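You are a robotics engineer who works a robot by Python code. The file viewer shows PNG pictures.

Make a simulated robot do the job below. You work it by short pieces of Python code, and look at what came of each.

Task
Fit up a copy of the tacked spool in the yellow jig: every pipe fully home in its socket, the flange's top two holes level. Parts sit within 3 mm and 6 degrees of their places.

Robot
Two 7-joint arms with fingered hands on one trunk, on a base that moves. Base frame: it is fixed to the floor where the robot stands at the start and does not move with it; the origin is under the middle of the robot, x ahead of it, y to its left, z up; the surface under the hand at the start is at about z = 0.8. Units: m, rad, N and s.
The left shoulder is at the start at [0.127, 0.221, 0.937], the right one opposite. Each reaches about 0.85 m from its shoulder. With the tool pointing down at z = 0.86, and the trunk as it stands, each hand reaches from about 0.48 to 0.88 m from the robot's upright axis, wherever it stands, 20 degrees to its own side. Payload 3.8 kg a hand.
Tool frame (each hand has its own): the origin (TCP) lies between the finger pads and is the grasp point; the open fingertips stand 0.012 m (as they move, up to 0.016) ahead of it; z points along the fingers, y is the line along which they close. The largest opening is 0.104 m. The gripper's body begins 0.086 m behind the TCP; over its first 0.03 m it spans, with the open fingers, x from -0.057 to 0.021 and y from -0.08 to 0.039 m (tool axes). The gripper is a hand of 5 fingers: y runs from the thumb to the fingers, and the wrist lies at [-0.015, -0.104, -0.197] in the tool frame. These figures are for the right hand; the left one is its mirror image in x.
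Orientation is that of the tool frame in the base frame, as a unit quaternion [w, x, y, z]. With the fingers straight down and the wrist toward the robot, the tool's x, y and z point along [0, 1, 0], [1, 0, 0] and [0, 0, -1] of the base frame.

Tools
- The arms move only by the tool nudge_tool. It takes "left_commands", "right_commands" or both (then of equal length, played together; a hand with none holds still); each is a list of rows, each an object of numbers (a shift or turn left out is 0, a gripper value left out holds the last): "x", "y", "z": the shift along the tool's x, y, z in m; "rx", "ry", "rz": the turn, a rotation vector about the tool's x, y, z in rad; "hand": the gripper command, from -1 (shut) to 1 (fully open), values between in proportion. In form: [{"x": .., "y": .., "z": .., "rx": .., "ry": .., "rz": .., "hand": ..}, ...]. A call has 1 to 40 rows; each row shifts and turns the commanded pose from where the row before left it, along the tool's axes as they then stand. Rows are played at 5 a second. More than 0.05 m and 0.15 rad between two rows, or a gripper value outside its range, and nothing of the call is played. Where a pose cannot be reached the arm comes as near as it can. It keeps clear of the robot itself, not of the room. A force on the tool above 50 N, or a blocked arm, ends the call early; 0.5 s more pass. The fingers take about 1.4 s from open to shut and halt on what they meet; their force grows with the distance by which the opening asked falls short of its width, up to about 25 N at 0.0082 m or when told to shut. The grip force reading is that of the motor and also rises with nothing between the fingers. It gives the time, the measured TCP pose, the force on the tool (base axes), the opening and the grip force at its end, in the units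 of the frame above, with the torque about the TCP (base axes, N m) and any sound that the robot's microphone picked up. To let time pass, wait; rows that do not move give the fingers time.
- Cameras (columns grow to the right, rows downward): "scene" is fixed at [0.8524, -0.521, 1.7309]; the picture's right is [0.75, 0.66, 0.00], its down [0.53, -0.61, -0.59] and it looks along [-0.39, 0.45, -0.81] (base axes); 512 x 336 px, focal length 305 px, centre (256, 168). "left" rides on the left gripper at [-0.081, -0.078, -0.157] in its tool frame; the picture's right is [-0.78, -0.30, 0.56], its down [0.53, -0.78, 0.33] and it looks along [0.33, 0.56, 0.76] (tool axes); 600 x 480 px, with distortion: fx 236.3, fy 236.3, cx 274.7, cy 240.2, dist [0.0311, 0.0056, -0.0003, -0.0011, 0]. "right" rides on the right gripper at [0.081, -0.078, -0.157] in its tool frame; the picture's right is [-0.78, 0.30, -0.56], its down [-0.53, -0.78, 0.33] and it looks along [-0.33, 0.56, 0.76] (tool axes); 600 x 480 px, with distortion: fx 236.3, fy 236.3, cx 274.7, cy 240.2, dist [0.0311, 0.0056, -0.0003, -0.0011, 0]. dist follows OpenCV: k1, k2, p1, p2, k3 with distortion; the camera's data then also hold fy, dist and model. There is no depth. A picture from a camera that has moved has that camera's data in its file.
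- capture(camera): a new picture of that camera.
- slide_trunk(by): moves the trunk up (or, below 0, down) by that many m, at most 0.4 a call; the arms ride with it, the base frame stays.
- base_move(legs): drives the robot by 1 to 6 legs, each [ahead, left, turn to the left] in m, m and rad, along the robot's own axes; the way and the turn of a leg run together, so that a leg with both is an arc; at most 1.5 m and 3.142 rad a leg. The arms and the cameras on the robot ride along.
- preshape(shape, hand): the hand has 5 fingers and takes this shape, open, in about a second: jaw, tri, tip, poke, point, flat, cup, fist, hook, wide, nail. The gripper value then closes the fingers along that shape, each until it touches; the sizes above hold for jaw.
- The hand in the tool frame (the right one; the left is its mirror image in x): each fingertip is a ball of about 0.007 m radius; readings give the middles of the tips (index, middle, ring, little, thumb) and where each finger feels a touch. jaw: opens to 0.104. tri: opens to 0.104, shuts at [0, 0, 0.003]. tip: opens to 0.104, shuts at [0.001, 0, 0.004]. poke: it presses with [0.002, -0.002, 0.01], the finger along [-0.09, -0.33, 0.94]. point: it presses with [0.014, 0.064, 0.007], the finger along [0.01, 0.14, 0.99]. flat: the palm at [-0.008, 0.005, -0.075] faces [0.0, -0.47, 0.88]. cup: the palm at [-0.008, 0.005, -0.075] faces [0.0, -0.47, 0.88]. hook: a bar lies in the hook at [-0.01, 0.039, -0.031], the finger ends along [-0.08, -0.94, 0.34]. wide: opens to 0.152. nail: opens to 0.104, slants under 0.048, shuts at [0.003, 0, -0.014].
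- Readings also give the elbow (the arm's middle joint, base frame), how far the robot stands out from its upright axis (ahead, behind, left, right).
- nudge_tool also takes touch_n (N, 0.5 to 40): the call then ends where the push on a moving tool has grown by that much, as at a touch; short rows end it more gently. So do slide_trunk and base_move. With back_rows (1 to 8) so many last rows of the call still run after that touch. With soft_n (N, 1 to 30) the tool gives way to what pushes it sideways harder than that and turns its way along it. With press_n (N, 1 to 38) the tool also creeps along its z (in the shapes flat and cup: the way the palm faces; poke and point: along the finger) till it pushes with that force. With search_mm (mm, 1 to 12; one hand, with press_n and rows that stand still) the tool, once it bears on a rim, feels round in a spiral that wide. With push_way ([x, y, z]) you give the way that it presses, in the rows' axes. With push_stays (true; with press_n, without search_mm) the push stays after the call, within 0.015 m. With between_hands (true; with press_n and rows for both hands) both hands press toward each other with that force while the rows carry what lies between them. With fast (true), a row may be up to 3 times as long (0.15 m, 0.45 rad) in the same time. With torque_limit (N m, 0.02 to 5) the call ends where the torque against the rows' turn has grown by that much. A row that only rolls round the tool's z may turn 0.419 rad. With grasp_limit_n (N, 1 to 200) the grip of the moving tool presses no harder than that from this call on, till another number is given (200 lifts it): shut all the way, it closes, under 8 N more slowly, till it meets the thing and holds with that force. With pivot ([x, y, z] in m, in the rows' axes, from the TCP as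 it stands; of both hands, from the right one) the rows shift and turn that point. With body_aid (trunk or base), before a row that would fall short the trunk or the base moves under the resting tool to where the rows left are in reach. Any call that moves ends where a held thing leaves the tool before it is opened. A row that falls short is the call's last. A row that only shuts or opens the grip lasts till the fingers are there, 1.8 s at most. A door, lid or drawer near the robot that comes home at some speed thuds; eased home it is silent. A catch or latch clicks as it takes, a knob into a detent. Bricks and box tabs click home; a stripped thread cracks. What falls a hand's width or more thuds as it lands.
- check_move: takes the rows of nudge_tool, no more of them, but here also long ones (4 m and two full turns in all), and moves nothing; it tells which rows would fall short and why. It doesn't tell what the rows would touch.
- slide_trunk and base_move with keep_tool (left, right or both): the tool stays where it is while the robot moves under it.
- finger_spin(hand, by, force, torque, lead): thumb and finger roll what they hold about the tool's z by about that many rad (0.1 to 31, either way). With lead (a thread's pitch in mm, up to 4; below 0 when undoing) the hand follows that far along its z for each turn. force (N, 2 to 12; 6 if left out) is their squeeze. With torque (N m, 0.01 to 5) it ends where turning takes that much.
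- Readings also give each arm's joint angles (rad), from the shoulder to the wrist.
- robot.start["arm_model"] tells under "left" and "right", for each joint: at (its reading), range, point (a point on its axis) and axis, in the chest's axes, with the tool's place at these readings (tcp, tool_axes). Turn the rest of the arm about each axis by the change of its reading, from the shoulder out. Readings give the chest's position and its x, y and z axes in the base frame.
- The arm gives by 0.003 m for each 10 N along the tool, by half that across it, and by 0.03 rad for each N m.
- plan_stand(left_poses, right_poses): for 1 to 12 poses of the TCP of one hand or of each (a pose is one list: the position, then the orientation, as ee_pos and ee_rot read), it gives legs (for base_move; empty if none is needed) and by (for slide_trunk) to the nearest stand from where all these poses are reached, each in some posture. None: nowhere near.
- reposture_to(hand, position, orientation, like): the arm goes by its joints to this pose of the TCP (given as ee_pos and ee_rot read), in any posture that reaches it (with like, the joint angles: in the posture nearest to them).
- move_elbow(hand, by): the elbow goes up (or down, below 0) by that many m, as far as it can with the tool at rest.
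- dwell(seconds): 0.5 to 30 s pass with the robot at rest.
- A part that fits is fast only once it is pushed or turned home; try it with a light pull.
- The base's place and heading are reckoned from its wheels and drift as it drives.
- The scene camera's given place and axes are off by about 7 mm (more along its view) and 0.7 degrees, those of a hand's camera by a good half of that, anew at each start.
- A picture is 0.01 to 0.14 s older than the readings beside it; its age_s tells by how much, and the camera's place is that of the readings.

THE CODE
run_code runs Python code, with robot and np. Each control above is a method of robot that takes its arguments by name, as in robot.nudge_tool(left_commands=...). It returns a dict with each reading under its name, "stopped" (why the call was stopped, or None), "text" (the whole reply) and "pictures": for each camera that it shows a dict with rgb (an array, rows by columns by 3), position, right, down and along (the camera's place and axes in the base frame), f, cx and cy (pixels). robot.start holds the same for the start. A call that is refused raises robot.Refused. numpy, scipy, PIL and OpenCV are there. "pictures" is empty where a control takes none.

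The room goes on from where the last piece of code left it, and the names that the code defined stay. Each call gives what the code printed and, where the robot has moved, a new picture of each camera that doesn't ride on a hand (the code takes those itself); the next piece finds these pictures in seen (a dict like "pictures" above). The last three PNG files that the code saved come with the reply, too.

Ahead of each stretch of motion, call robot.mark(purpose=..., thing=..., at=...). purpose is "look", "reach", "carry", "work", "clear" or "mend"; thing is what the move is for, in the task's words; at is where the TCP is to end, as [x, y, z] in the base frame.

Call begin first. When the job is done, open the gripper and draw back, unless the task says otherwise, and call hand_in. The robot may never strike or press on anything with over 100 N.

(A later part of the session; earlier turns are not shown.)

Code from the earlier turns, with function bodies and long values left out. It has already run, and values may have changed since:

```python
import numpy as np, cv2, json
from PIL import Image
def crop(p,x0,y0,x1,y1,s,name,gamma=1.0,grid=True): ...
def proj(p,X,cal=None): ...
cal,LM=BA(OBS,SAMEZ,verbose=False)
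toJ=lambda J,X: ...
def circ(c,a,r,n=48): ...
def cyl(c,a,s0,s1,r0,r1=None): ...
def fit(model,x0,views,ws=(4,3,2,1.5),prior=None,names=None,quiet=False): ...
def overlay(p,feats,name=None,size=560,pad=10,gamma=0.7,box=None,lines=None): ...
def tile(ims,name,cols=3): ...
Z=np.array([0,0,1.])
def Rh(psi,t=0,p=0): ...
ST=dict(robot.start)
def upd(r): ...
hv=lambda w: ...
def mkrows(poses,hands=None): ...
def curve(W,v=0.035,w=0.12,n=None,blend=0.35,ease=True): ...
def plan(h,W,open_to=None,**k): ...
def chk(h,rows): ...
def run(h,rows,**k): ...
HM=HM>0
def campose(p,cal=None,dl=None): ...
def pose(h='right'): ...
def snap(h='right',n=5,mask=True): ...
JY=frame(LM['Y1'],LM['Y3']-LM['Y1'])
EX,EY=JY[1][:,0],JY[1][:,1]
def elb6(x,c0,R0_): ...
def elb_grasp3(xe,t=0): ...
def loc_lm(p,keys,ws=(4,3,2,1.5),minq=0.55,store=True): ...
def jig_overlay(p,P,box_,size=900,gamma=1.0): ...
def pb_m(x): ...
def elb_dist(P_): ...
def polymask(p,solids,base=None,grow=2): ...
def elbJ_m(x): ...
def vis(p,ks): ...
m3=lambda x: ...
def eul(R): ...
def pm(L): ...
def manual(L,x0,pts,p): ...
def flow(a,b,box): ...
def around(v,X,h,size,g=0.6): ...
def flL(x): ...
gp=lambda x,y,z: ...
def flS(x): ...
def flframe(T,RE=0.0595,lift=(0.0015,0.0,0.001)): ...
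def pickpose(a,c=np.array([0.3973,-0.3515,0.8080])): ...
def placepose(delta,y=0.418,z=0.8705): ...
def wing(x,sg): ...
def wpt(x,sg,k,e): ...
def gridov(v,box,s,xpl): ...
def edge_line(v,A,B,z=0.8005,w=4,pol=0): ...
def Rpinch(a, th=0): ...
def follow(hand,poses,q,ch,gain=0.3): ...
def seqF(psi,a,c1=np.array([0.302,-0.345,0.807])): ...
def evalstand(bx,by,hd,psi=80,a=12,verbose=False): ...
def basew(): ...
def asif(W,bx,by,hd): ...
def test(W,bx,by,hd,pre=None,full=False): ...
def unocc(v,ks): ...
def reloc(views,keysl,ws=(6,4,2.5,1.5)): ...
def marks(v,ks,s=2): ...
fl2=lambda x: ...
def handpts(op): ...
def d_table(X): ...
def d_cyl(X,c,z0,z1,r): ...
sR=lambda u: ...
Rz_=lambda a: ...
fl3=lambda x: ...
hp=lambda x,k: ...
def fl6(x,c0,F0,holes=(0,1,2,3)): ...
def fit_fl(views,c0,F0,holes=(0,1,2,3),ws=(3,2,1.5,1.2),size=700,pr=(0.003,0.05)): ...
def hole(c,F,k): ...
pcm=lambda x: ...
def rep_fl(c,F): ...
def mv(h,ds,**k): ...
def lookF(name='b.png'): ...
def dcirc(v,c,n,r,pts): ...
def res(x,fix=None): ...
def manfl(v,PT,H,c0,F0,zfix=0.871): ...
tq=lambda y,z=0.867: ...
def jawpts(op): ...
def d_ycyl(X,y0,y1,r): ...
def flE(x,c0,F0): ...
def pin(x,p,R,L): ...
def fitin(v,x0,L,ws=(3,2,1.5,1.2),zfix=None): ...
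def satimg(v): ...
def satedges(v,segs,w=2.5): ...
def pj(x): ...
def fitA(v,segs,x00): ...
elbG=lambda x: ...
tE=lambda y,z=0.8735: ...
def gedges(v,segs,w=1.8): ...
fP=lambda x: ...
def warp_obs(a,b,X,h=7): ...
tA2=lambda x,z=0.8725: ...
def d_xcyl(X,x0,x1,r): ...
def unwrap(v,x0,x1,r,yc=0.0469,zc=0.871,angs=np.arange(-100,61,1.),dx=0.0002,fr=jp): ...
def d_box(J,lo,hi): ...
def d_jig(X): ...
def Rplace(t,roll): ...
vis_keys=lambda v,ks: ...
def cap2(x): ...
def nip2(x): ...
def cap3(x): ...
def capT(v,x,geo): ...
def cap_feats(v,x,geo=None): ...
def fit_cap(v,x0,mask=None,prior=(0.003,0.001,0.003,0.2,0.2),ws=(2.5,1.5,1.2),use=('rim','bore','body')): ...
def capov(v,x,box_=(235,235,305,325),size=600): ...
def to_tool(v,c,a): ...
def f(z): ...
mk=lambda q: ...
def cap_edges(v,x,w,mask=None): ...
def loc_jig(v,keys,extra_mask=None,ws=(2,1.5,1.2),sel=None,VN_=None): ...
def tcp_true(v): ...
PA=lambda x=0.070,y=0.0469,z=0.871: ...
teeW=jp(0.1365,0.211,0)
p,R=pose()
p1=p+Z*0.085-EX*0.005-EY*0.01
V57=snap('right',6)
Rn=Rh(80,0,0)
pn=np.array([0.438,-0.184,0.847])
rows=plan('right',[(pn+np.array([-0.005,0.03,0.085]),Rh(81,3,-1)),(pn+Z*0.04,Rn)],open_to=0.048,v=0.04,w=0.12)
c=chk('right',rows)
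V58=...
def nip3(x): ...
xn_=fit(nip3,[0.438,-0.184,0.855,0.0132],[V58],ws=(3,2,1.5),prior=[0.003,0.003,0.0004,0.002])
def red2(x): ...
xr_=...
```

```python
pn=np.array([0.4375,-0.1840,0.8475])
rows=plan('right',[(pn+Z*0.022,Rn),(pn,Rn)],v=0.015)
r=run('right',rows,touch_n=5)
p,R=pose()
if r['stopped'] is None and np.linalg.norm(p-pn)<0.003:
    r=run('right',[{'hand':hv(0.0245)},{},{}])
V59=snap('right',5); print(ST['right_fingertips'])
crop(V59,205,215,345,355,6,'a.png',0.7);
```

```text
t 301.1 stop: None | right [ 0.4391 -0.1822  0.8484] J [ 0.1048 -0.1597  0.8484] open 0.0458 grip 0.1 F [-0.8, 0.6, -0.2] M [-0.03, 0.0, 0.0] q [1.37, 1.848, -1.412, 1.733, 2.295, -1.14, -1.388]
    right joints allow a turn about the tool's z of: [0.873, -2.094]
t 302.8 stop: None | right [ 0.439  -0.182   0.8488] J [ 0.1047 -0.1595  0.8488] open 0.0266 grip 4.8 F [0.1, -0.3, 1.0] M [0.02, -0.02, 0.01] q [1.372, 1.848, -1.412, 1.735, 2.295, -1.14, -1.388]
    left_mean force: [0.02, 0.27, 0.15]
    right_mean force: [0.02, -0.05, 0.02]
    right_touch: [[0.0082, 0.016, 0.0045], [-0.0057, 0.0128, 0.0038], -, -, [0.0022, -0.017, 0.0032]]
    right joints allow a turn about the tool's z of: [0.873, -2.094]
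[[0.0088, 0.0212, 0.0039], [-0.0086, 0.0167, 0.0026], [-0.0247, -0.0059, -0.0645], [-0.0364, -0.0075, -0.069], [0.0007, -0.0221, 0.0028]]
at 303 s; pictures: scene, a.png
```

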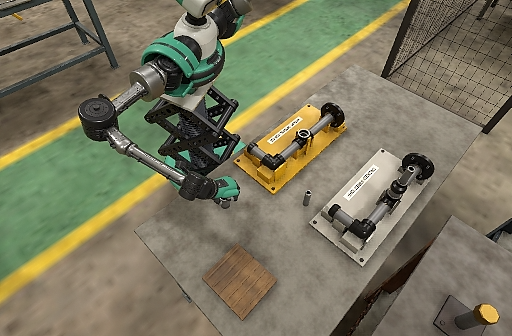

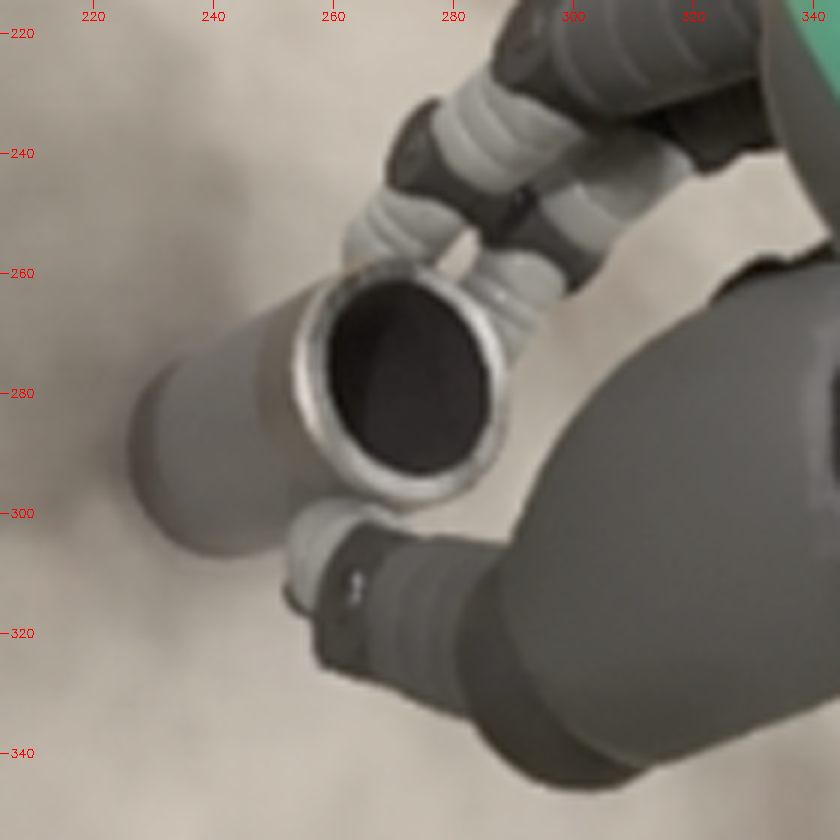

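```python
rows=[{'hand':hv(0.037)},{'x':0.0028,'z':0.0008},{'x':0.0022,'z':0.0007},{},{'hand':hv(0.0235)},{},{}]
r=run('right',rows)
V59=snap('right',5); print(ST['right_fingertips'])
crop(V59,205,215,345,355,6,'a.png',0.7);
```

```text
t 306.2 stop: None | right [ 0.4368 -0.1812  0.8464] J [ 0.1025 -0.1589  0.8464] open 0.0274 grip 11.0 F [0.1, 0.0, 0.1] M [-0.02, -0.01, 0.03] q [1.368, 1.864, -1.419, 1.754, 2.299, -1.127, -1.391]
    left_mean force: [-0.08, -0.08, -0.07]
    right_mean force: [-0.1, -0.14, -0.23]
    right_touch: [[0.0058, 0.0155, 0.0039], [-0.0071, 0.0157, 0.0033], -, -, [-0.0007, -0.0145, 0.0035]]
    right joints allow a turn about the tool's z of: [0.873, -2.094]
[[0.0084, 0.0198, 0.0047], [-0.009, 0.0211, 0.0029], [-0.0247, -0.0059, -0.0645], [-0.0374, -0.0059, -0.0703], [0.0001, -0.0205, 0.004]]
at 306 s; pictures: scene, a.png
```

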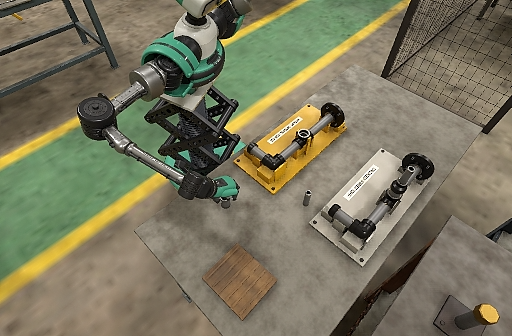

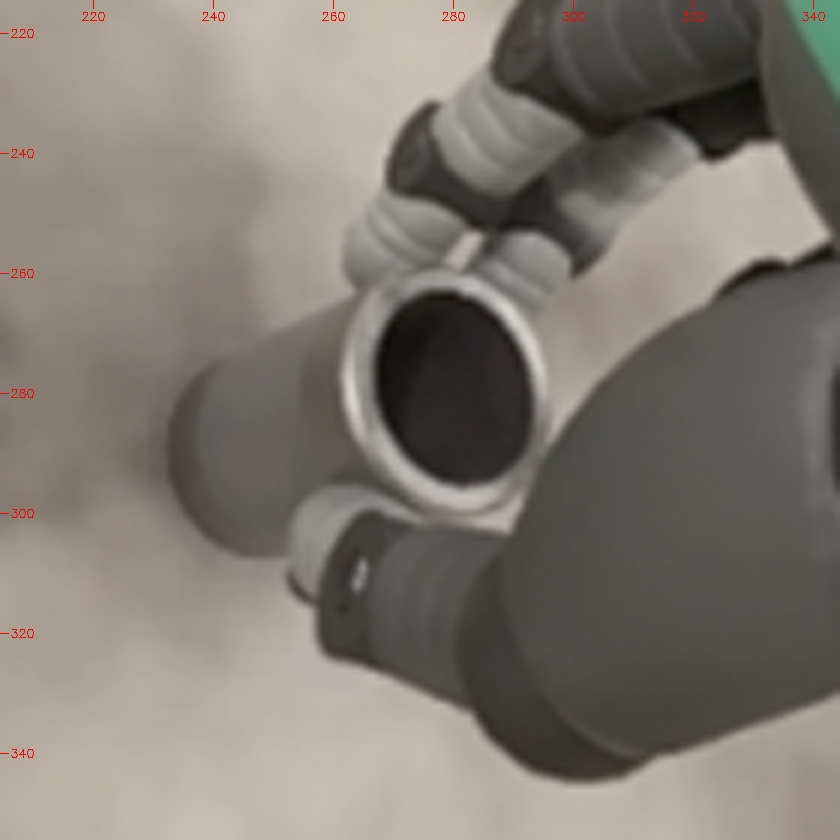

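```python
p,R=pose(); pn_g=p.copy()
robot.mark(purpose='carry',thing='short nipple',at=list(map(float,teeW+Z*0.943)))
W=[(p+Z*0.075,Rn),(p+np.array([0.015,0.12,0.15]),Rn),(teeW+Z*1.0-EY*0.02,Rn),(teeW+Z*0.978,Rn)]
rows=plan('right',W,v=0.035)
c=chk('right',rows)
if 'every row' in c['text']:
    r=run('right',rows)
    V60=snap('right',6); print(ST['right_fingertips'])
    Image.fromarray(cv2.resize(V60['rgb'],None,fx=1.8,fy=1.8,interpolation=cv2.INTER_CUBIC)).save('a.png')
    L60=snap('left',6)
    tile([crop(V60,195,225,325,345,6,None,0.7),crop(L60,470,200,600,320,6,None,0.7)],'b.png')
```

```text
CHECK 16 every row is in reach
right fingertips at the last pose, as now bent (base frame): [[0.49, 0.205, 0.975], [0.507, 0.202, 0.976], [0.518, 0.173, 1.043], [0.529, 0.171, 1.049], [0.491, 0.163, 0.975]]
t 309.9 stop: None | right [0.4931 0.1853 0.9792] J [0.134  0.2106 0.9792] open 0.0268 grip 9.5 F [-0.1, 0.3, -1.3] M [0.01, -0.01, 0.01] q [1.588, 0.941, -1.126, 1.73, 1.684, -1.26, -0.288]
    right_touch: [[0.0056, 0.0148, 0.0045], [-0.0065, 0.0169, 0.0038], -, -, [-0.0012, -0.0144, 0.0025]]
    right joints allow a turn about the tool's z of: [3.491, -2.269]
[[0.0084, 0.0198, 0.0047], [-0.009, 0.0213, 0.0042], [-0.0249, -0.0044, -0.0658], [-0.0367, -0.0052, -0.0706], [-0.0004, -0.0211, 0.0038]]
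at 310 s; pictures: scene, a.png, b.png
```

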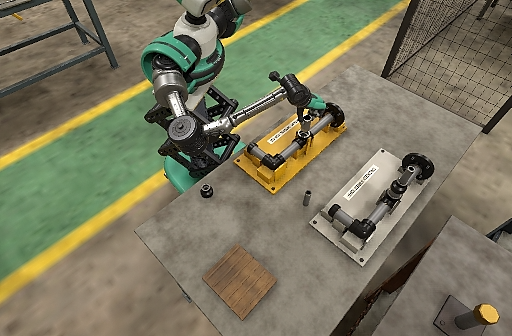

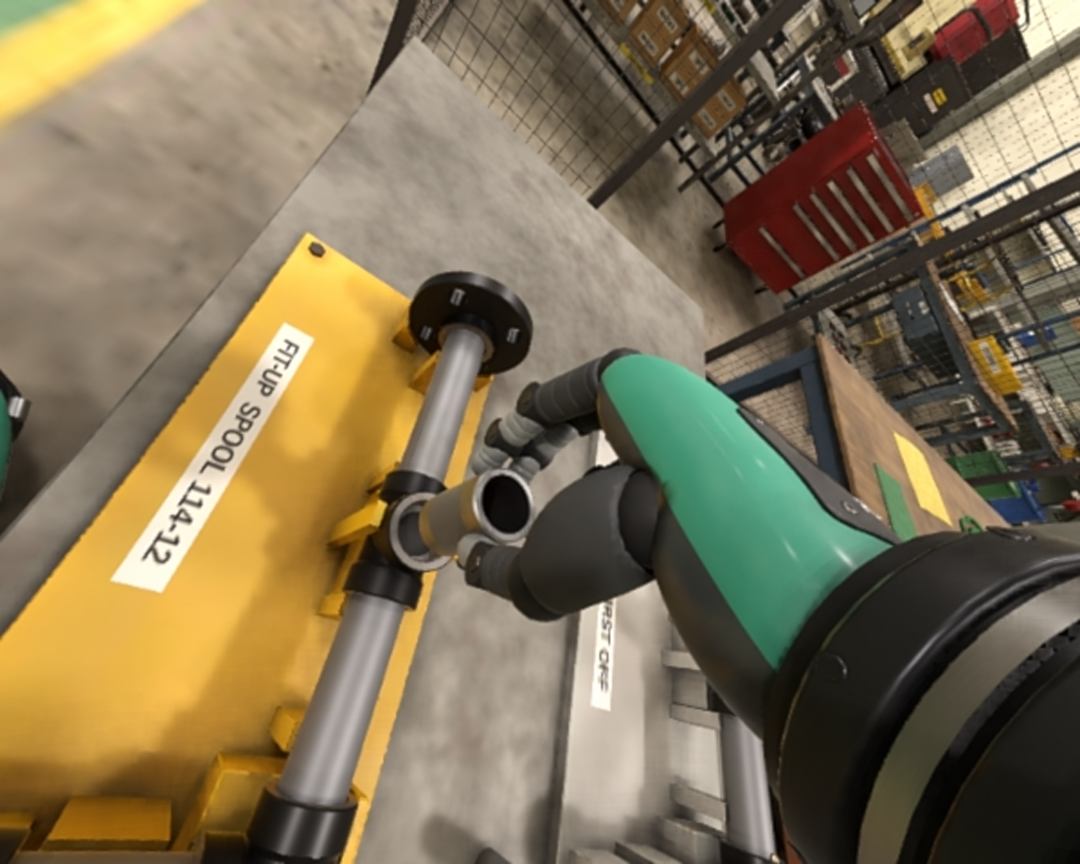

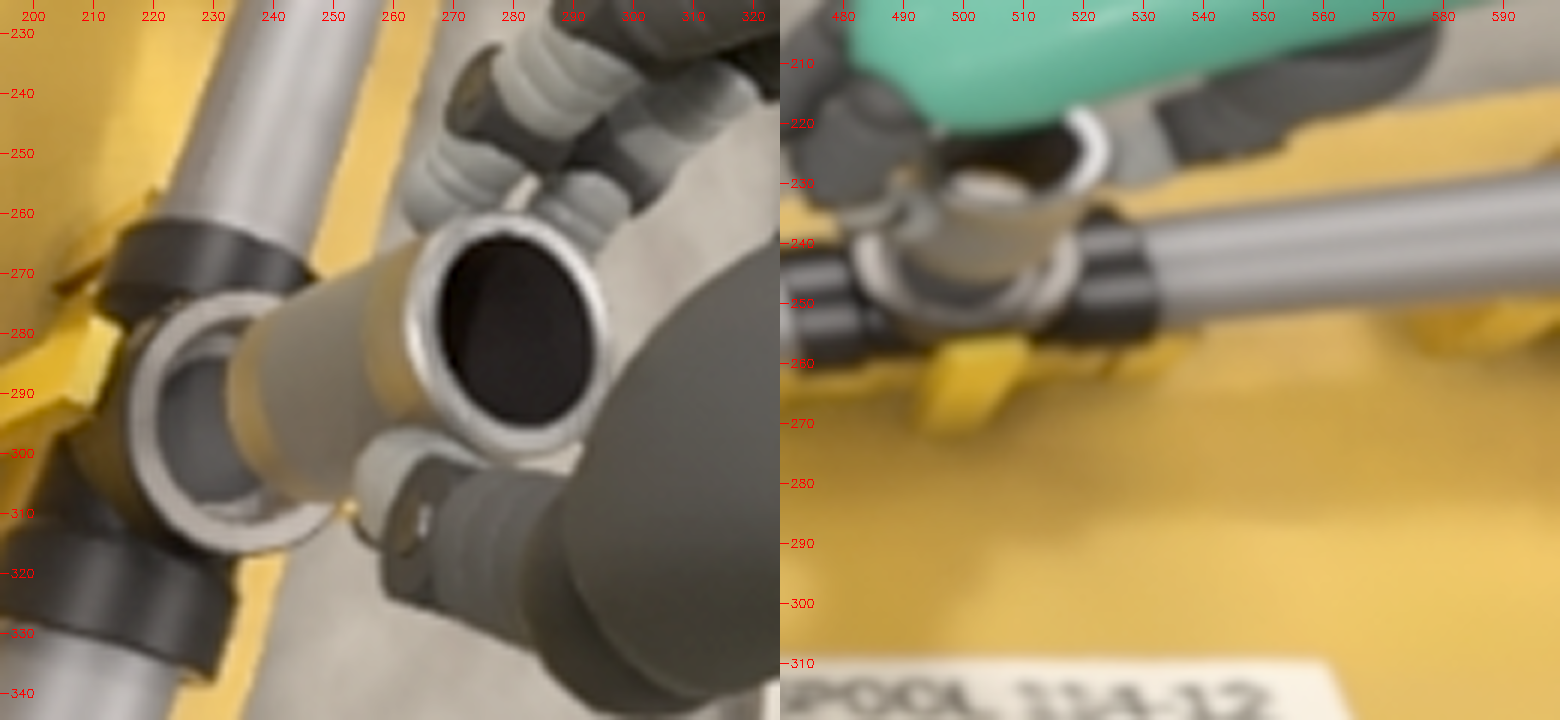

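```python
def fit_up(v,ztop,L,r,rb,xy0,mask=None,tilt=0.05,ws=(2.5,1.5,1.2),pol=0):
    """upright tube; x: top centre xy, tilt xy"""
    def m(x):
        a=np.array([x[2],x[3],1.]); a/=np.linalg.norm(a); c=np.array([x[0],x[1],ztop])
        return [([cyl(c,a,-L,-0.0006,r)],pol),([circ(c,a,x[4])],1)]
    vv=dict(v); vv['mask']=np.zeros((480,600),bool) if mask is None else mask
    x=fit(m,[xy0[0],xy0[1],0,0,rb],[vv],ws=ws,prior=[0.003,0.003,tilt,tilt,0.001])
    a=np.array([x[2],x[3],1.]); a/=np.linalg.norm(a); c=np.array([x[0],x[1],ztop])
    return c,c-a*L,m(x)
def fit_ring(v,z,ro,ri,xy0,mask=None,ws=(2.5,1.5,1.2),pols=(-1,1)):
    m=lambda x:[([circ([x[0],x[1],z],Z,x[2])],pols[0]),([circ([x[0],x[1],z],Z,x[3])],pols[1])]
    vv=dict(v); vv['mask']=np.zeros((480,600),bool) if mask is None else mask
    x=fit(m,[xy0[0],xy0[1],ro,ri],[vv],ws=ws,prior=[0.003,0.003,0.0003,0.0005]); return np.array([x[0],x[1],z]),m(x)
def pmask(*polys):
    M=np.zeros((480,600),np.uint8)
    for P in polys: cv2.fillPoly(M,[np.array(P,np.int32)],1)
    return M.astype(bool)
def hmask(v,solids,grow=2):
    M=np.zeros((480,600),np.uint8)
    for s in solids: cv2.fillConvexPoly(M,cv2.convexHull(np.round(proj(v,s)).astype(np.int32)),1)
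    return cv2.dilate(M,np.ones((2*grow+1,2*grow+1),np.uint8)).astype(bool)
THM=pmask([(251,300),(256,293),(270,294),(285,301),(292,301),(296,286),(330,260),(330,350),(251,330)])
V59['dl']=np.zeros(6); V60['dl']=np.zeros(6)
c59,b59,m59=fit_up(V59,0.8545,0.0544,0.0167,0.0132,[0.4372,-0.181],THM); print('on table tilt',(c59-b59)/0.0544)
p,R=pose(); zt=0.8545+p[2]-pn_g[2]
c60,b60,m60=fit_up(V60,zt,0.0544,0.0167,0.0132,p[:2],THM); print('top',toJ(JY,c60),'bottom',toJ(JY,b60))
t60,mt=fit_ring(V60,0.9095,0.022,0.018,teeW[:2],hmask(V60,m60[0][0])); print('mouth',toJ(JY,t60))
tile([overlay(V59,m59,size=600,box=(205,245,305,335)),overlay(V60,m60+mt,size=600,box=(205,245,305,335))],'a.png')
```

```text
[ 0.4361 -0.1808 -0.0092 -0.0066  0.0129] med res 0.15 224
on table tilt [-0.0092 -0.0066  0.9999]
[0.4949 0.184  0.0808 0.0094 0.0138] med res 0.33 127
top [0.136  0.2094 0.9873] bottom [0.1316 0.2086 0.9331]
[0.4956 0.1854 0.0219 0.0176] med res 0.11 122
mouth [0.1365 0.2109 0.9095]
at 310 s; pictures: a.png
```

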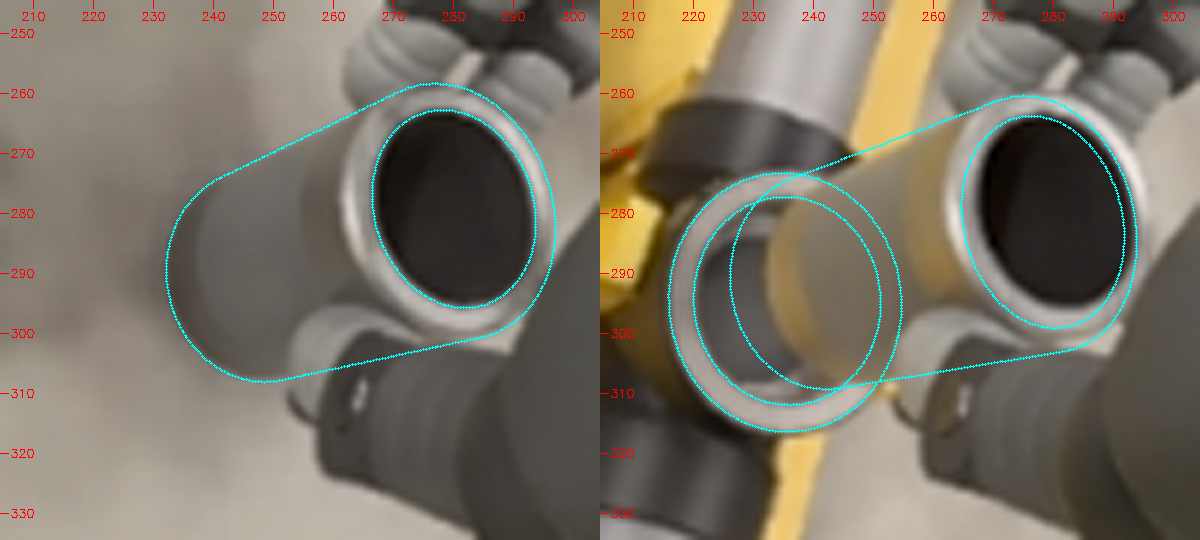

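```python
def xfer(va,vb,X):
    oa,Ra=campose(va); ob,Rb=campose(vb); return ob+Rb@Ra.T@(X-oa)
c0=xfer(V59,V60,c59); b0=xfer(V59,V60,b59); print('pred',toJ(JY,c0),toJ(JY,b0))
c60,b60,m60=fit_up(V60,c0[2],0.0544,0.0167,0.0129,c0[:2],THM,tilt=0.02,ws=(1.5,1.2,1.0)); print('top',toJ(JY,c60),'bottom',toJ(JY,b60))
t60,mt=fit_ring(V60,0.9095,0.022,0.018,teeW[:2],hmask(V60,m60[0][0])); print('mouth',toJ(JY,t60))
overlay(V60,m60+mt,'a.png',size=800,box=(205,245,305,335));
```

```text
pred [0.136  0.2108 0.9891] [0.137  0.2113 0.9347]
[ 0.4953  0.1852 -0.0151  0.0006  0.0128] med res 0.12 208
top [0.1363 0.2106 0.9891] bottom [0.1371 0.2106 0.9347]
[0.4956 0.1855 0.0219 0.0177] med res 0.1 141
mouth [0.1365 0.2109 0.9095]
at 310 s; pictures: a.png
```

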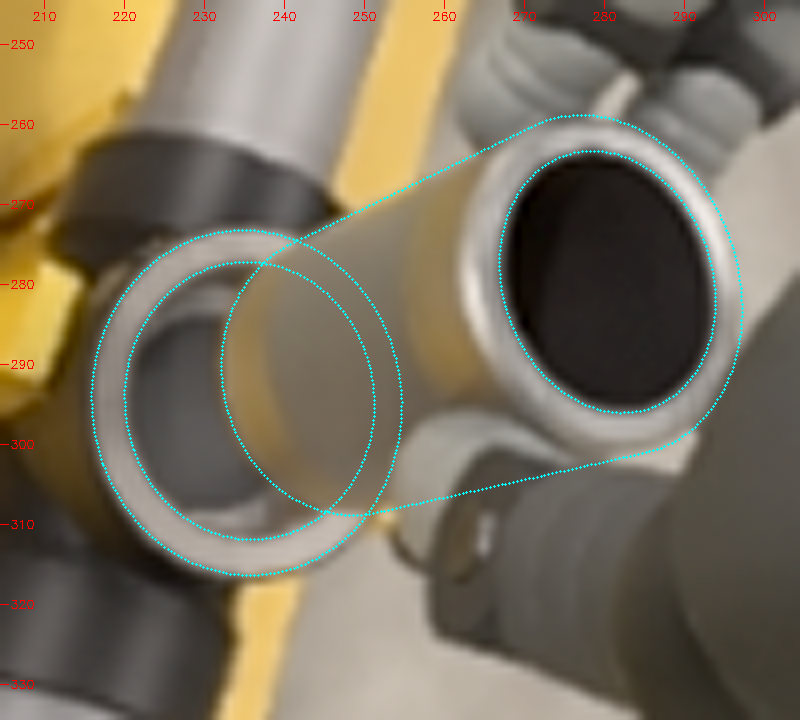

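```python
r=mv('right',[(-0.2,0.1,-5),(-0.5,0.3,-13),(-0.6,0.3,-19),(-0.6,0.3,-22)])
V61=snap('right',6); V61['dl']=np.zeros(6)
c0=xfer(V60,V61,c60); b0=xfer(V60,V61,b60); print('pred',toJ(JY,c0),toJ(JY,b0))
c61,b61,m61=fit_up(V61,c0[2],0.0544,0.0167,0.0129,c0[:2],THM,tilt=0.02,ws=(1.5,1.2,1.0)); print('top',toJ(JY,c61),'bottom',toJ(JY,b61))
t61,mt=fit_ring(V61,0.9095,0.0219,0.0177,teeW[:2],hmask(V61,m61[0][0],1)|THM,ws=(2,1.5,1.2)); print('mouth',toJ(JY,t61))
tile([overlay(V61,m61+mt,size=700,box=(205,245,305,335)),crop(V61,205,245,305,335,7,None,0.7)],'a.png')
```

```text
t 311.1 stop: None | right [0.4935 0.1859 0.9576] J [0.1344 0.2112 0.9576] open 0.0272 grip 11.6 F [0.5, -0.5, -1.5] M [0.02, 0.02, 0.02] q [1.543, 0.951, -1.136, 1.747, 1.66, -1.216, -0.298]
    right_touch: [[0.006, 0.0147, 0.0038], [-0.0082, 0.0164, 0.0039], -, -, [-0.001, -0.0153, 0.0032]]
    right joints allow a turn about the tool's z of: [3.491, -2.443]
pred [0.1362 0.2108 0.9661] [0.1371 0.2109 0.9117]
[0.4955 0.1853 0.0314 0.0225 0.0131] med res 0.18 207
top [0.1365 0.2107 0.9661] bottom [0.1348 0.2094 0.9117]
[0.4958 0.1849 0.0219 0.0177] med res 0.1 79
mouth [0.1368 0.2103 0.9095]
at 311 s; pictures: scene, a.png
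```

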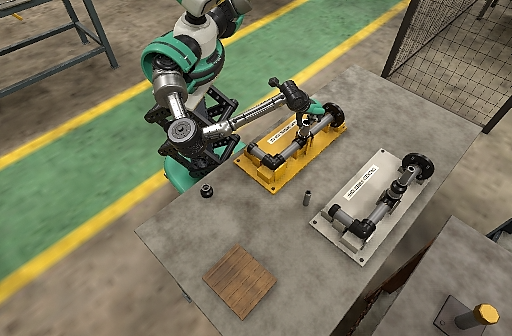

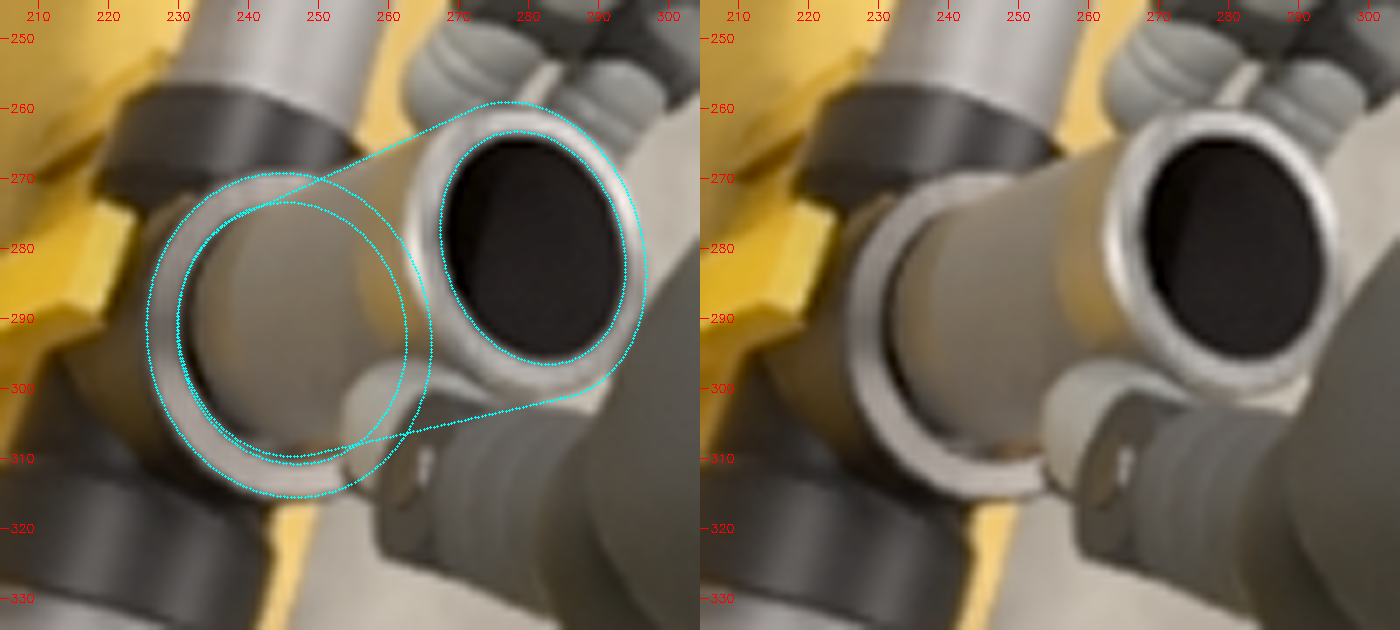

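```python
r=mv('right',[(-0.2,-0.4,-2),(-0.2,-0.5,-5),(-0.2,-0.5,-8),(-0.2,-0.5,-11),(-0.2,-0.5,-14),(-0.2,-0.5,-16.5),(-0.2,-0.5,-18),(-0.2,-0.5,-18),(-0.2,-0.5,-18)],touch_n=5)
V62=snap('right',6); V62['dl']=np.zeros(6)
tile([crop(V61,205,245,305,335,7,None,0.7),crop(V62,205,245,305,335,7,None,0.7)],'a.png')
```

```text
t 313.3 stop: stopped in row 8 (right hand): the force on the tool changed by as much as was asked; the commanded pose now lies on the row's line, as far along as the tool got | right [0.4929 0.1842 0.9415] J [0.1339 0.2095 0.9415] open 0.0285 grip 12.1 F [0.7, 1.2, -0.1] M [-0.02, 0.02, 0.01] q [1.511, 0.958, -1.14, 1.756, 1.646, -1.19, -0.307]
    right_touch: [[0.0059, 0.0161, 0.0031], [-0.0069, 0.0162, 0.0028], -, -, [-0.0016, -0.0159, 0.002]]
    right joints allow a turn about the tool's z of: [3.316, -2.443]
    stopped in row 8 (right hand): the force on the tool changed by as much as was asked; the commanded pose now lies on the row's line, as far along as the tool got
at 313 s; pictures: scene, a.png
```

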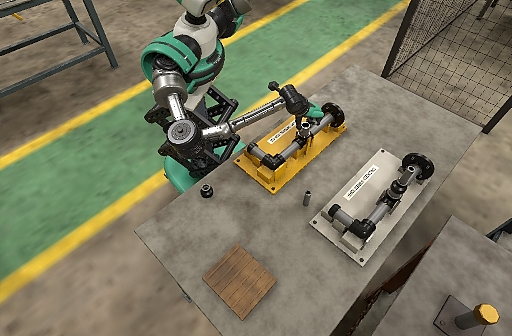

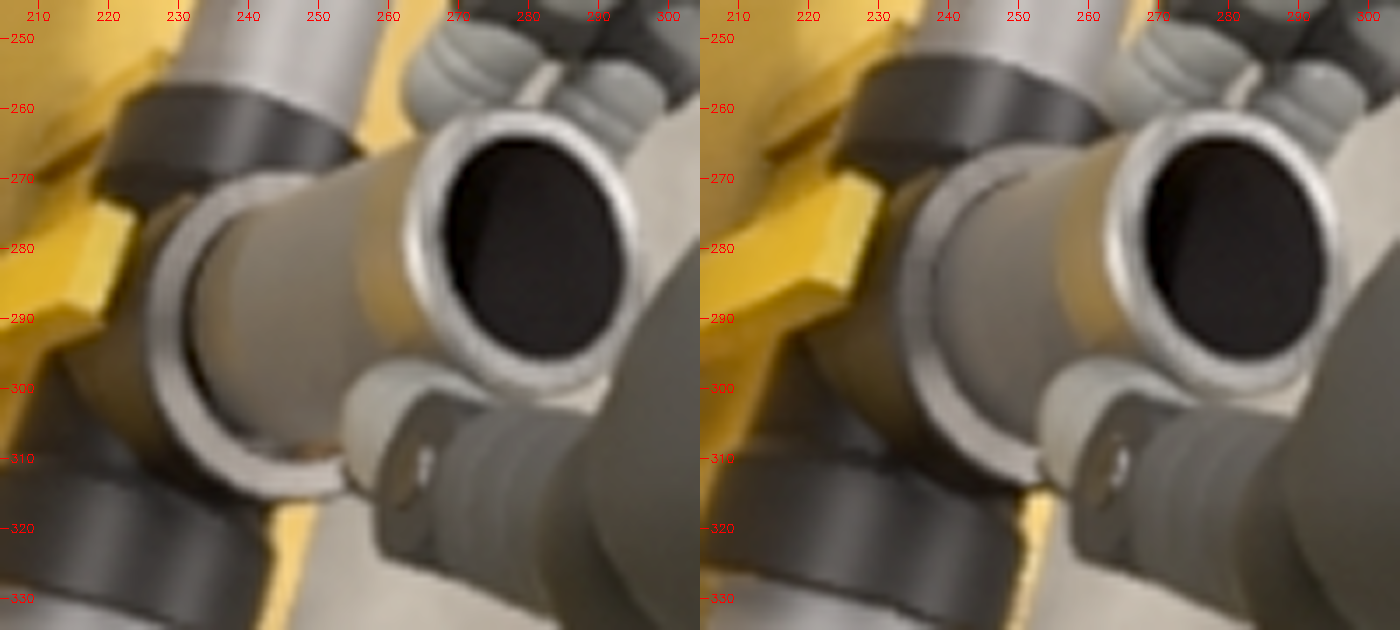

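```python
p,R=pose()
robot.mark(purpose='clear',thing='short nipple',at=list(map(float,p+Z*0.05)))
rows=[{'hand':hv(0.046)}]+plan('right',[(p+Z*0.05,Rn)],v=0.02)
r=run('right',rows)
V63=snap('right',8); V63['dl']=np.zeros(6); L63=snap('left',8)
Image.fromarray(cv2.resize(V63['rgb'],None,fx=1.8,fy=1.8,interpolation=cv2.INTER_CUBIC)).save('a.png')
tile([crop(V63,195,235,305,345,7,None,0.7),crop(L63,470,200,580,310,7,None,0.7)],'b.png')
```

```text
t 315.6 stop: None | right [0.4932 0.1846 0.9916] J [0.1342 0.2099 0.9916] open 0.046 grip 0.0 F [0.4, 0.8, 0.2] M [0.0, -0.01, 0.0] q [1.585, 0.927, -1.087, 1.714, 1.695, -1.293, -0.297]
    right joints allow a turn about the tool's z of: [3.491, -1.92]
at 316 s; pictures: scene, a.png, b.png
```

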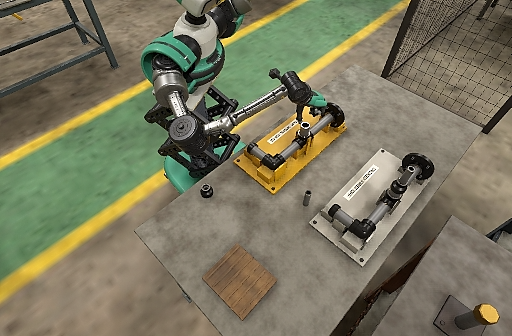

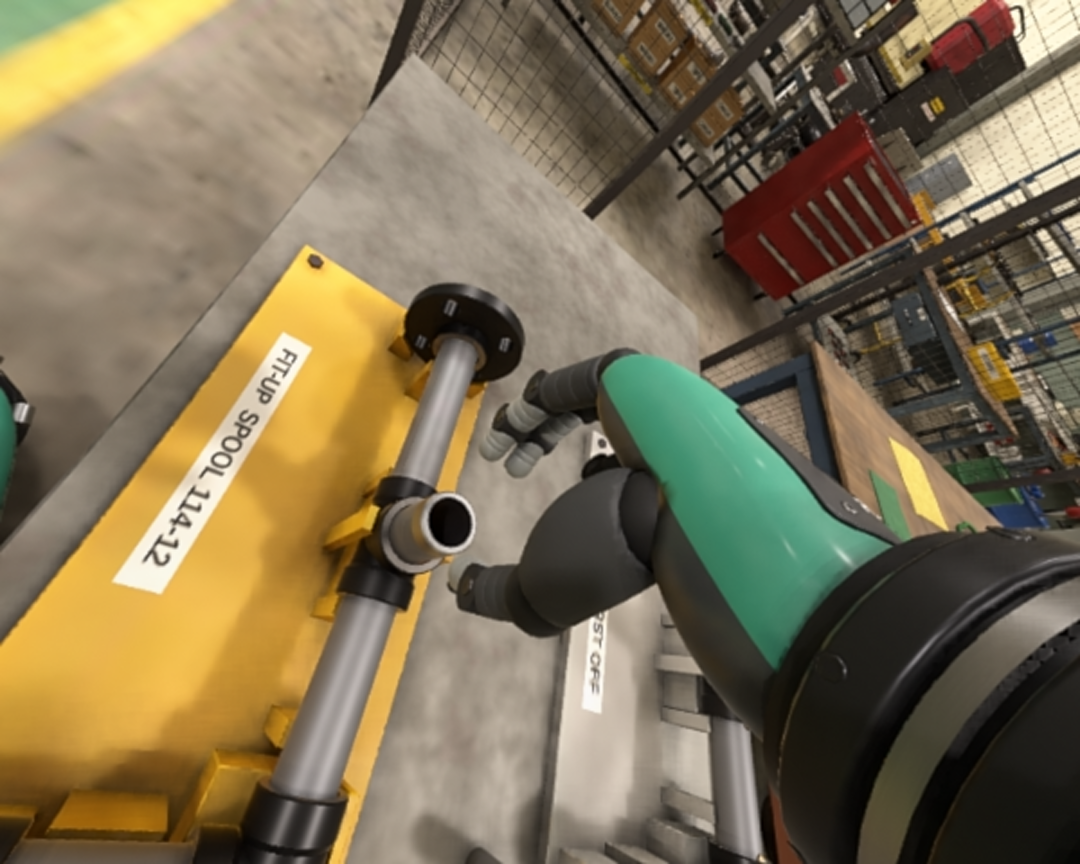

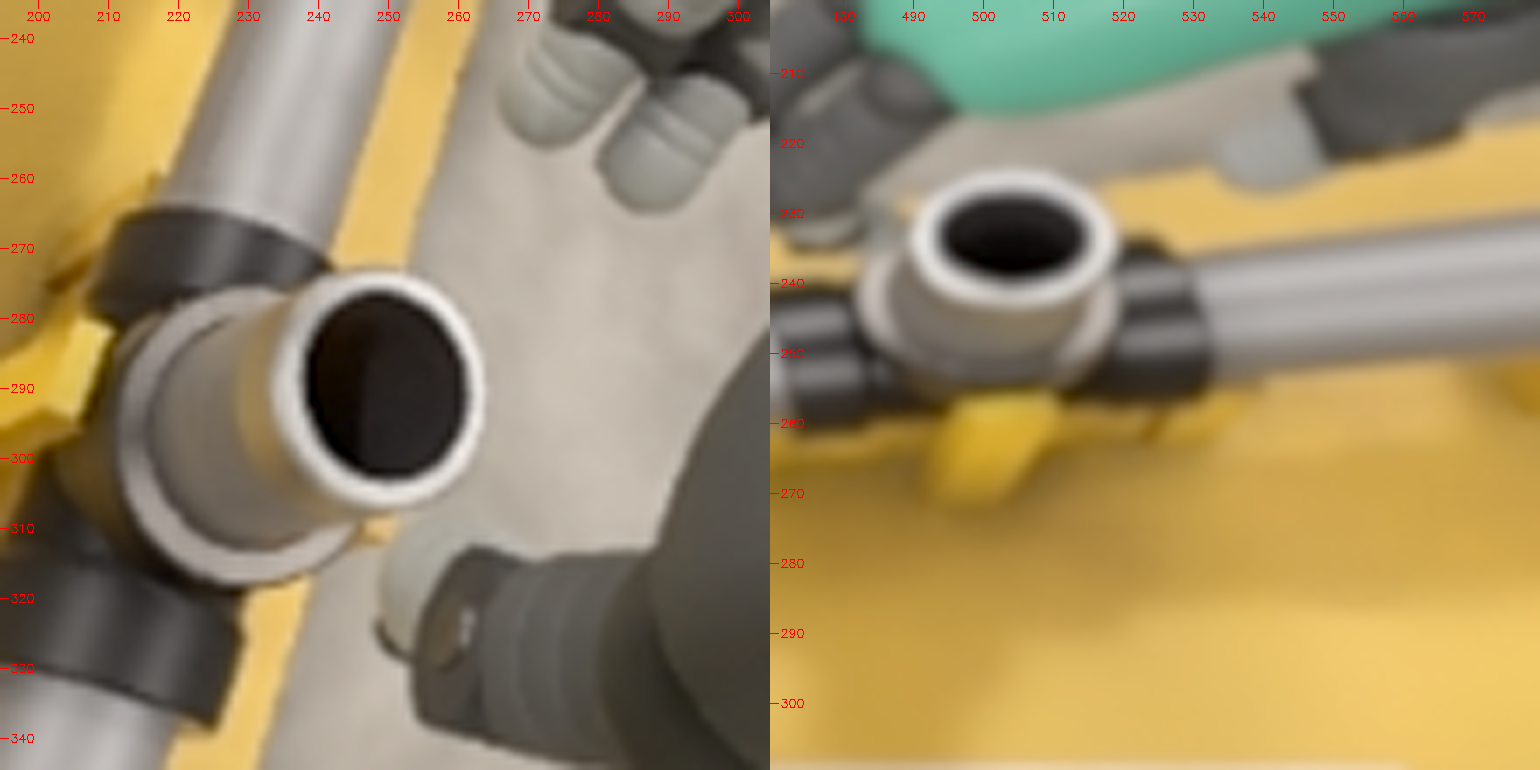

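```python
ztn=0.9095-0.0127+0.0544
L63['dl']=np.zeros(6)
print([(k,np.round(proj(L63,LM[k]))) for k in ['Y3','G3','Y4']])
loc_lm(L63,['Y3','G3'],store=False); 
loc_lm(V63,['Y3'],store=False)
out=[]
for v,bx in ((V63,(200,255,280,335)),(L63,(475,210,535,270))):
    c,mc=fit_ring(v,ztn,0.0165,0.0129,teeW[:2],ws=(2.5,1.5,1.2))
    M=hmask(v,[cyl(c,Z,-0.04,0,0.0167)],1)
    t,mt=fit_ring(v,0.9095,0.0219,0.0177,teeW[:2],M,ws=(2,1.5,1.2))
    print(v['cam'],'top',toJ(JY,c),'mouth',toJ(JY,t),'cam',toJ(JY,campose(v)[0]))
    out.append(overlay(v,mc+mt,size=700,box=bx))
tile(out,'a.png')
```

```text
[('Y3', array([383., 324.])), ('G3', array([366., 191.])), ('Y4', array([374., 252.]))]
loc [-0.0002 -0.0001  0.0001  0.0004 -0.0011 -0.0003] [('Y3', [-0.0, -0.1]), ('G3', [-0.2, 0.0])]
loc [ 0.0002  0.0002  0.0001 -0.0006  0.0005 -0.    ] [('Y3', [0.1, 0.1])]
[0.4945 0.1847 0.0156 0.0128] med res 0.11 181
[0.4946 0.1848 0.0219 0.0178] med res 0.19 97
right top [0.1355 0.2101 0.9512] mouth [0.1356 0.2101 0.9095] cam [0.0456 0.1391 1.1482]
[0.4947 0.1855 0.0166 0.0118] med res 0.2 139
[0.4947 0.1852 0.0222 0.0177] med res 0.23 63
left top [0.1357 0.2108 0.9512] mouth [0.1356 0.2106 0.9095] cam [-0.0354  0.3103  1.453 ]
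at 316 s; pictures: a.png
```

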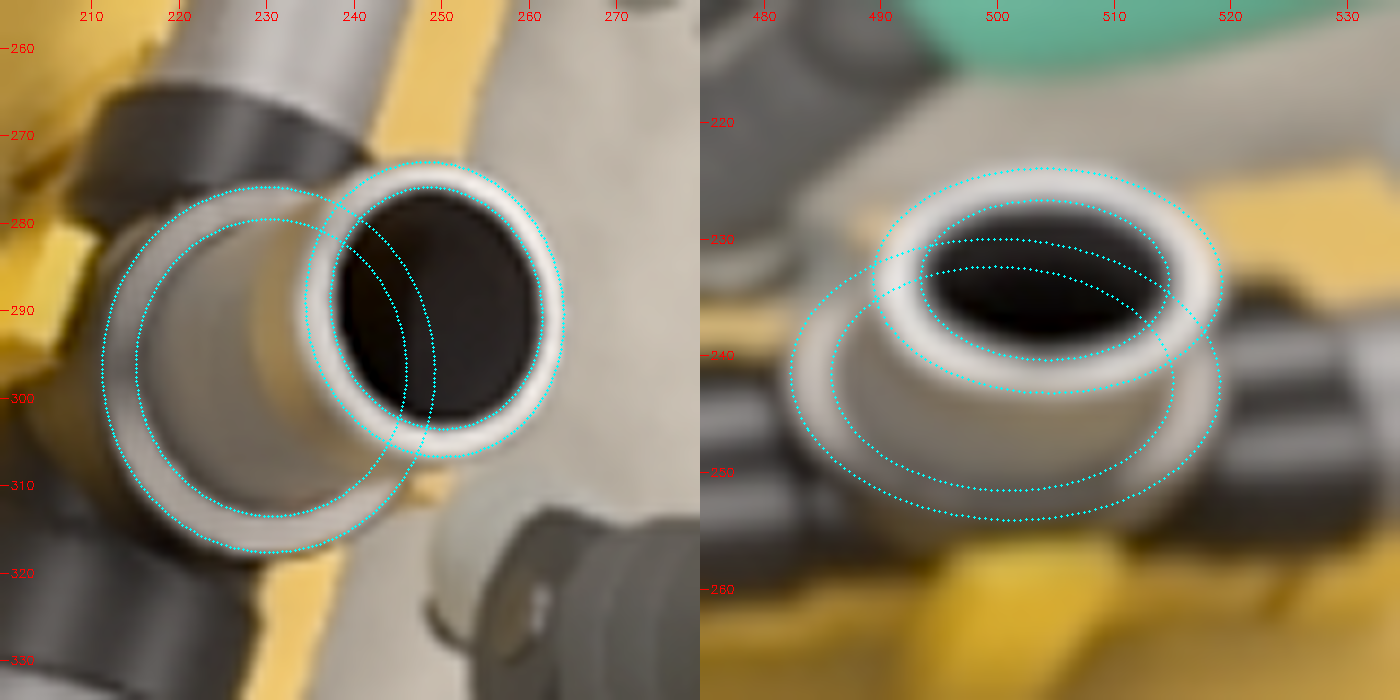

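```python
Rr=Rh(85,0,0); pr_=np.array([0.3525,-0.1905,0.8345])
p,R=pose()
robot.mark(purpose='reach',thing='reducer',at=list(map(float,pr_)))
rows=plan('right',[(np.array([0.41,-0.04,0.985]),Rh(83,0,0)),(pr_+np.array([0.003,0.01,0.08]),Rr),(pr_+Z*0.032,Rr)],v=0.04)
c=chk('right',rows)
if 'every row' in c['text']:
    r=run('right',rows)
    V64=snap('right',6); V64['dl']=np.zeros(6); print(ST['right_fingertips'])
    V64['mask']=THM|HM
    xr_=fit(red2,[0.3528,-0.19,0.837,0.8164,0.0225,0.0159,0.0114],[V64],ws=(3,2,1.5),prior=[0.003,0.003,0.001,0.001,0.0002,0.0003,0.0005])
    tile([overlay(V64,red2(xr_),size=700,box=(195,235,305,345)),crop(V64,195,235,305,345,700/110,None,0.6)],'a.png')
```

```text
CHECK 14 every row is in reach
right fingertips at the last pose, as now bent (base frame): [[0.344, -0.161, 0.864], [0.361, -0.162, 0.863], [0.374, -0.2, 0.924], [0.386, -0.202, 0.929], [0.347, -0.222, 0.865]]
t 318.8 stop: None | right [ 0.3496 -0.1898  0.8669] J [ 0.016  -0.1733  0.8669] open 0.0467 grip 0.1 F [0.0, -0.2, 1.0] M [-0.01, 0.02, 0.0] q [1.419, 2.135, -1.477, 2.002, 2.325, -1.182, -1.491]
    right joints allow a turn about the tool's z of: [1.222, -2.269]
[[0.0091, 0.029, 0.0037], [-0.0077, 0.0303, 0.0043], [-0.025, -0.0068, -0.0556], [-0.0369, -0.0083, -0.0629], [-0.0001, -0.0313, 0.0035]]
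[ 0.3534 -0.1889  0.8378  0.8151  0.0227  0.0158  0.0111] med res 0.11 260
at 319 s; pictures: scene, a.png
```

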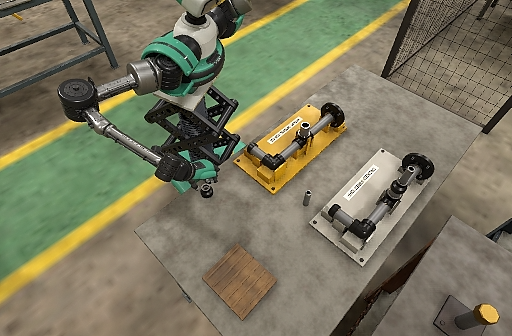

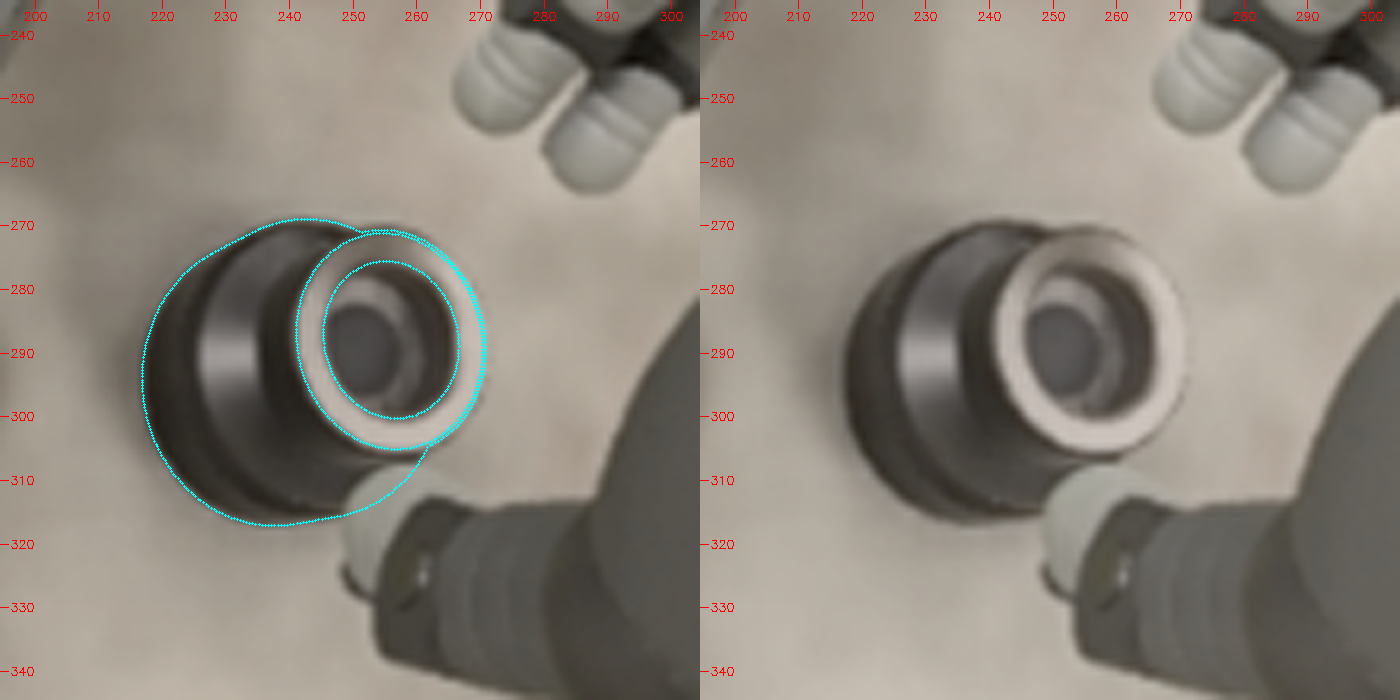

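```python
pr_=np.array([0.3536,-0.1888,0.8358])
r=run('right',plan('right',[(pr_+Z*0.014,Rr),(pr_,Rr)],v=0.012),touch_n=5)
p,R=pose(); e=pr_-p; print(e)
if r['stopped'] is None and np.linalg.norm(e)<0.004:
    rows=(mkrows([(p,R),(pr_,R)]) if np.linalg.norm(e)>0.0012 else [])+[{'hand':hv(0.0215)},{},{}]
    r=run('right',rows)
V65=snap('right',6); V65['dl']=np.zeros(6); print(ST['right_fingertips'])
crop(V65,205,235,315,345,7,'a.png',0.6);
```

```text
t 320.6 stop: None | right [ 0.355  -0.1888  0.8377] J [ 0.0213 -0.1719  0.8377] open 0.0467 grip 0.1 F [0.0, 0.5, 0.6] M [0.02, -0.03, 0.02] q [1.405, 2.089, -1.545, 1.974, 2.313, -1.115, -1.532]
    right joints allow a turn about the tool's z of: [1.047, -2.269]
[-0.0014 -0.     -0.0019]
t 322.3 stop: None | right [ 0.3524 -0.1903  0.8356] J [ 0.0188 -0.1736  0.8356] open 0.0249 grip 12.0 F [0.7, 0.2, 1.0] M [0.0, 0.01, 0.0] q [1.405, 2.094, -1.553, 1.979, 2.313, -1.107, -1.538]
    left_mean force: [0.04, -0.07, -0.15]
    right_mean force: [0.24, -0.32, 0.46]
    right_touch: [[0.0063, 0.017, 0.0042], [-0.0077, 0.0157, 0.0031], -, -, [-0.0001, -0.0138, 0.0019]]
    right joints allow a turn about the tool's z of: [1.047, -2.269]
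[[0.0087, 0.0206, 0.0039], [-0.0088, 0.0201, 0.0035], [-0.0253, -0.0067, -0.0641], [-0.036, -0.0062, -0.0681], [0.0001, -0.0187, 0.0022]]
at 322 s; pictures: scene, a.png
```

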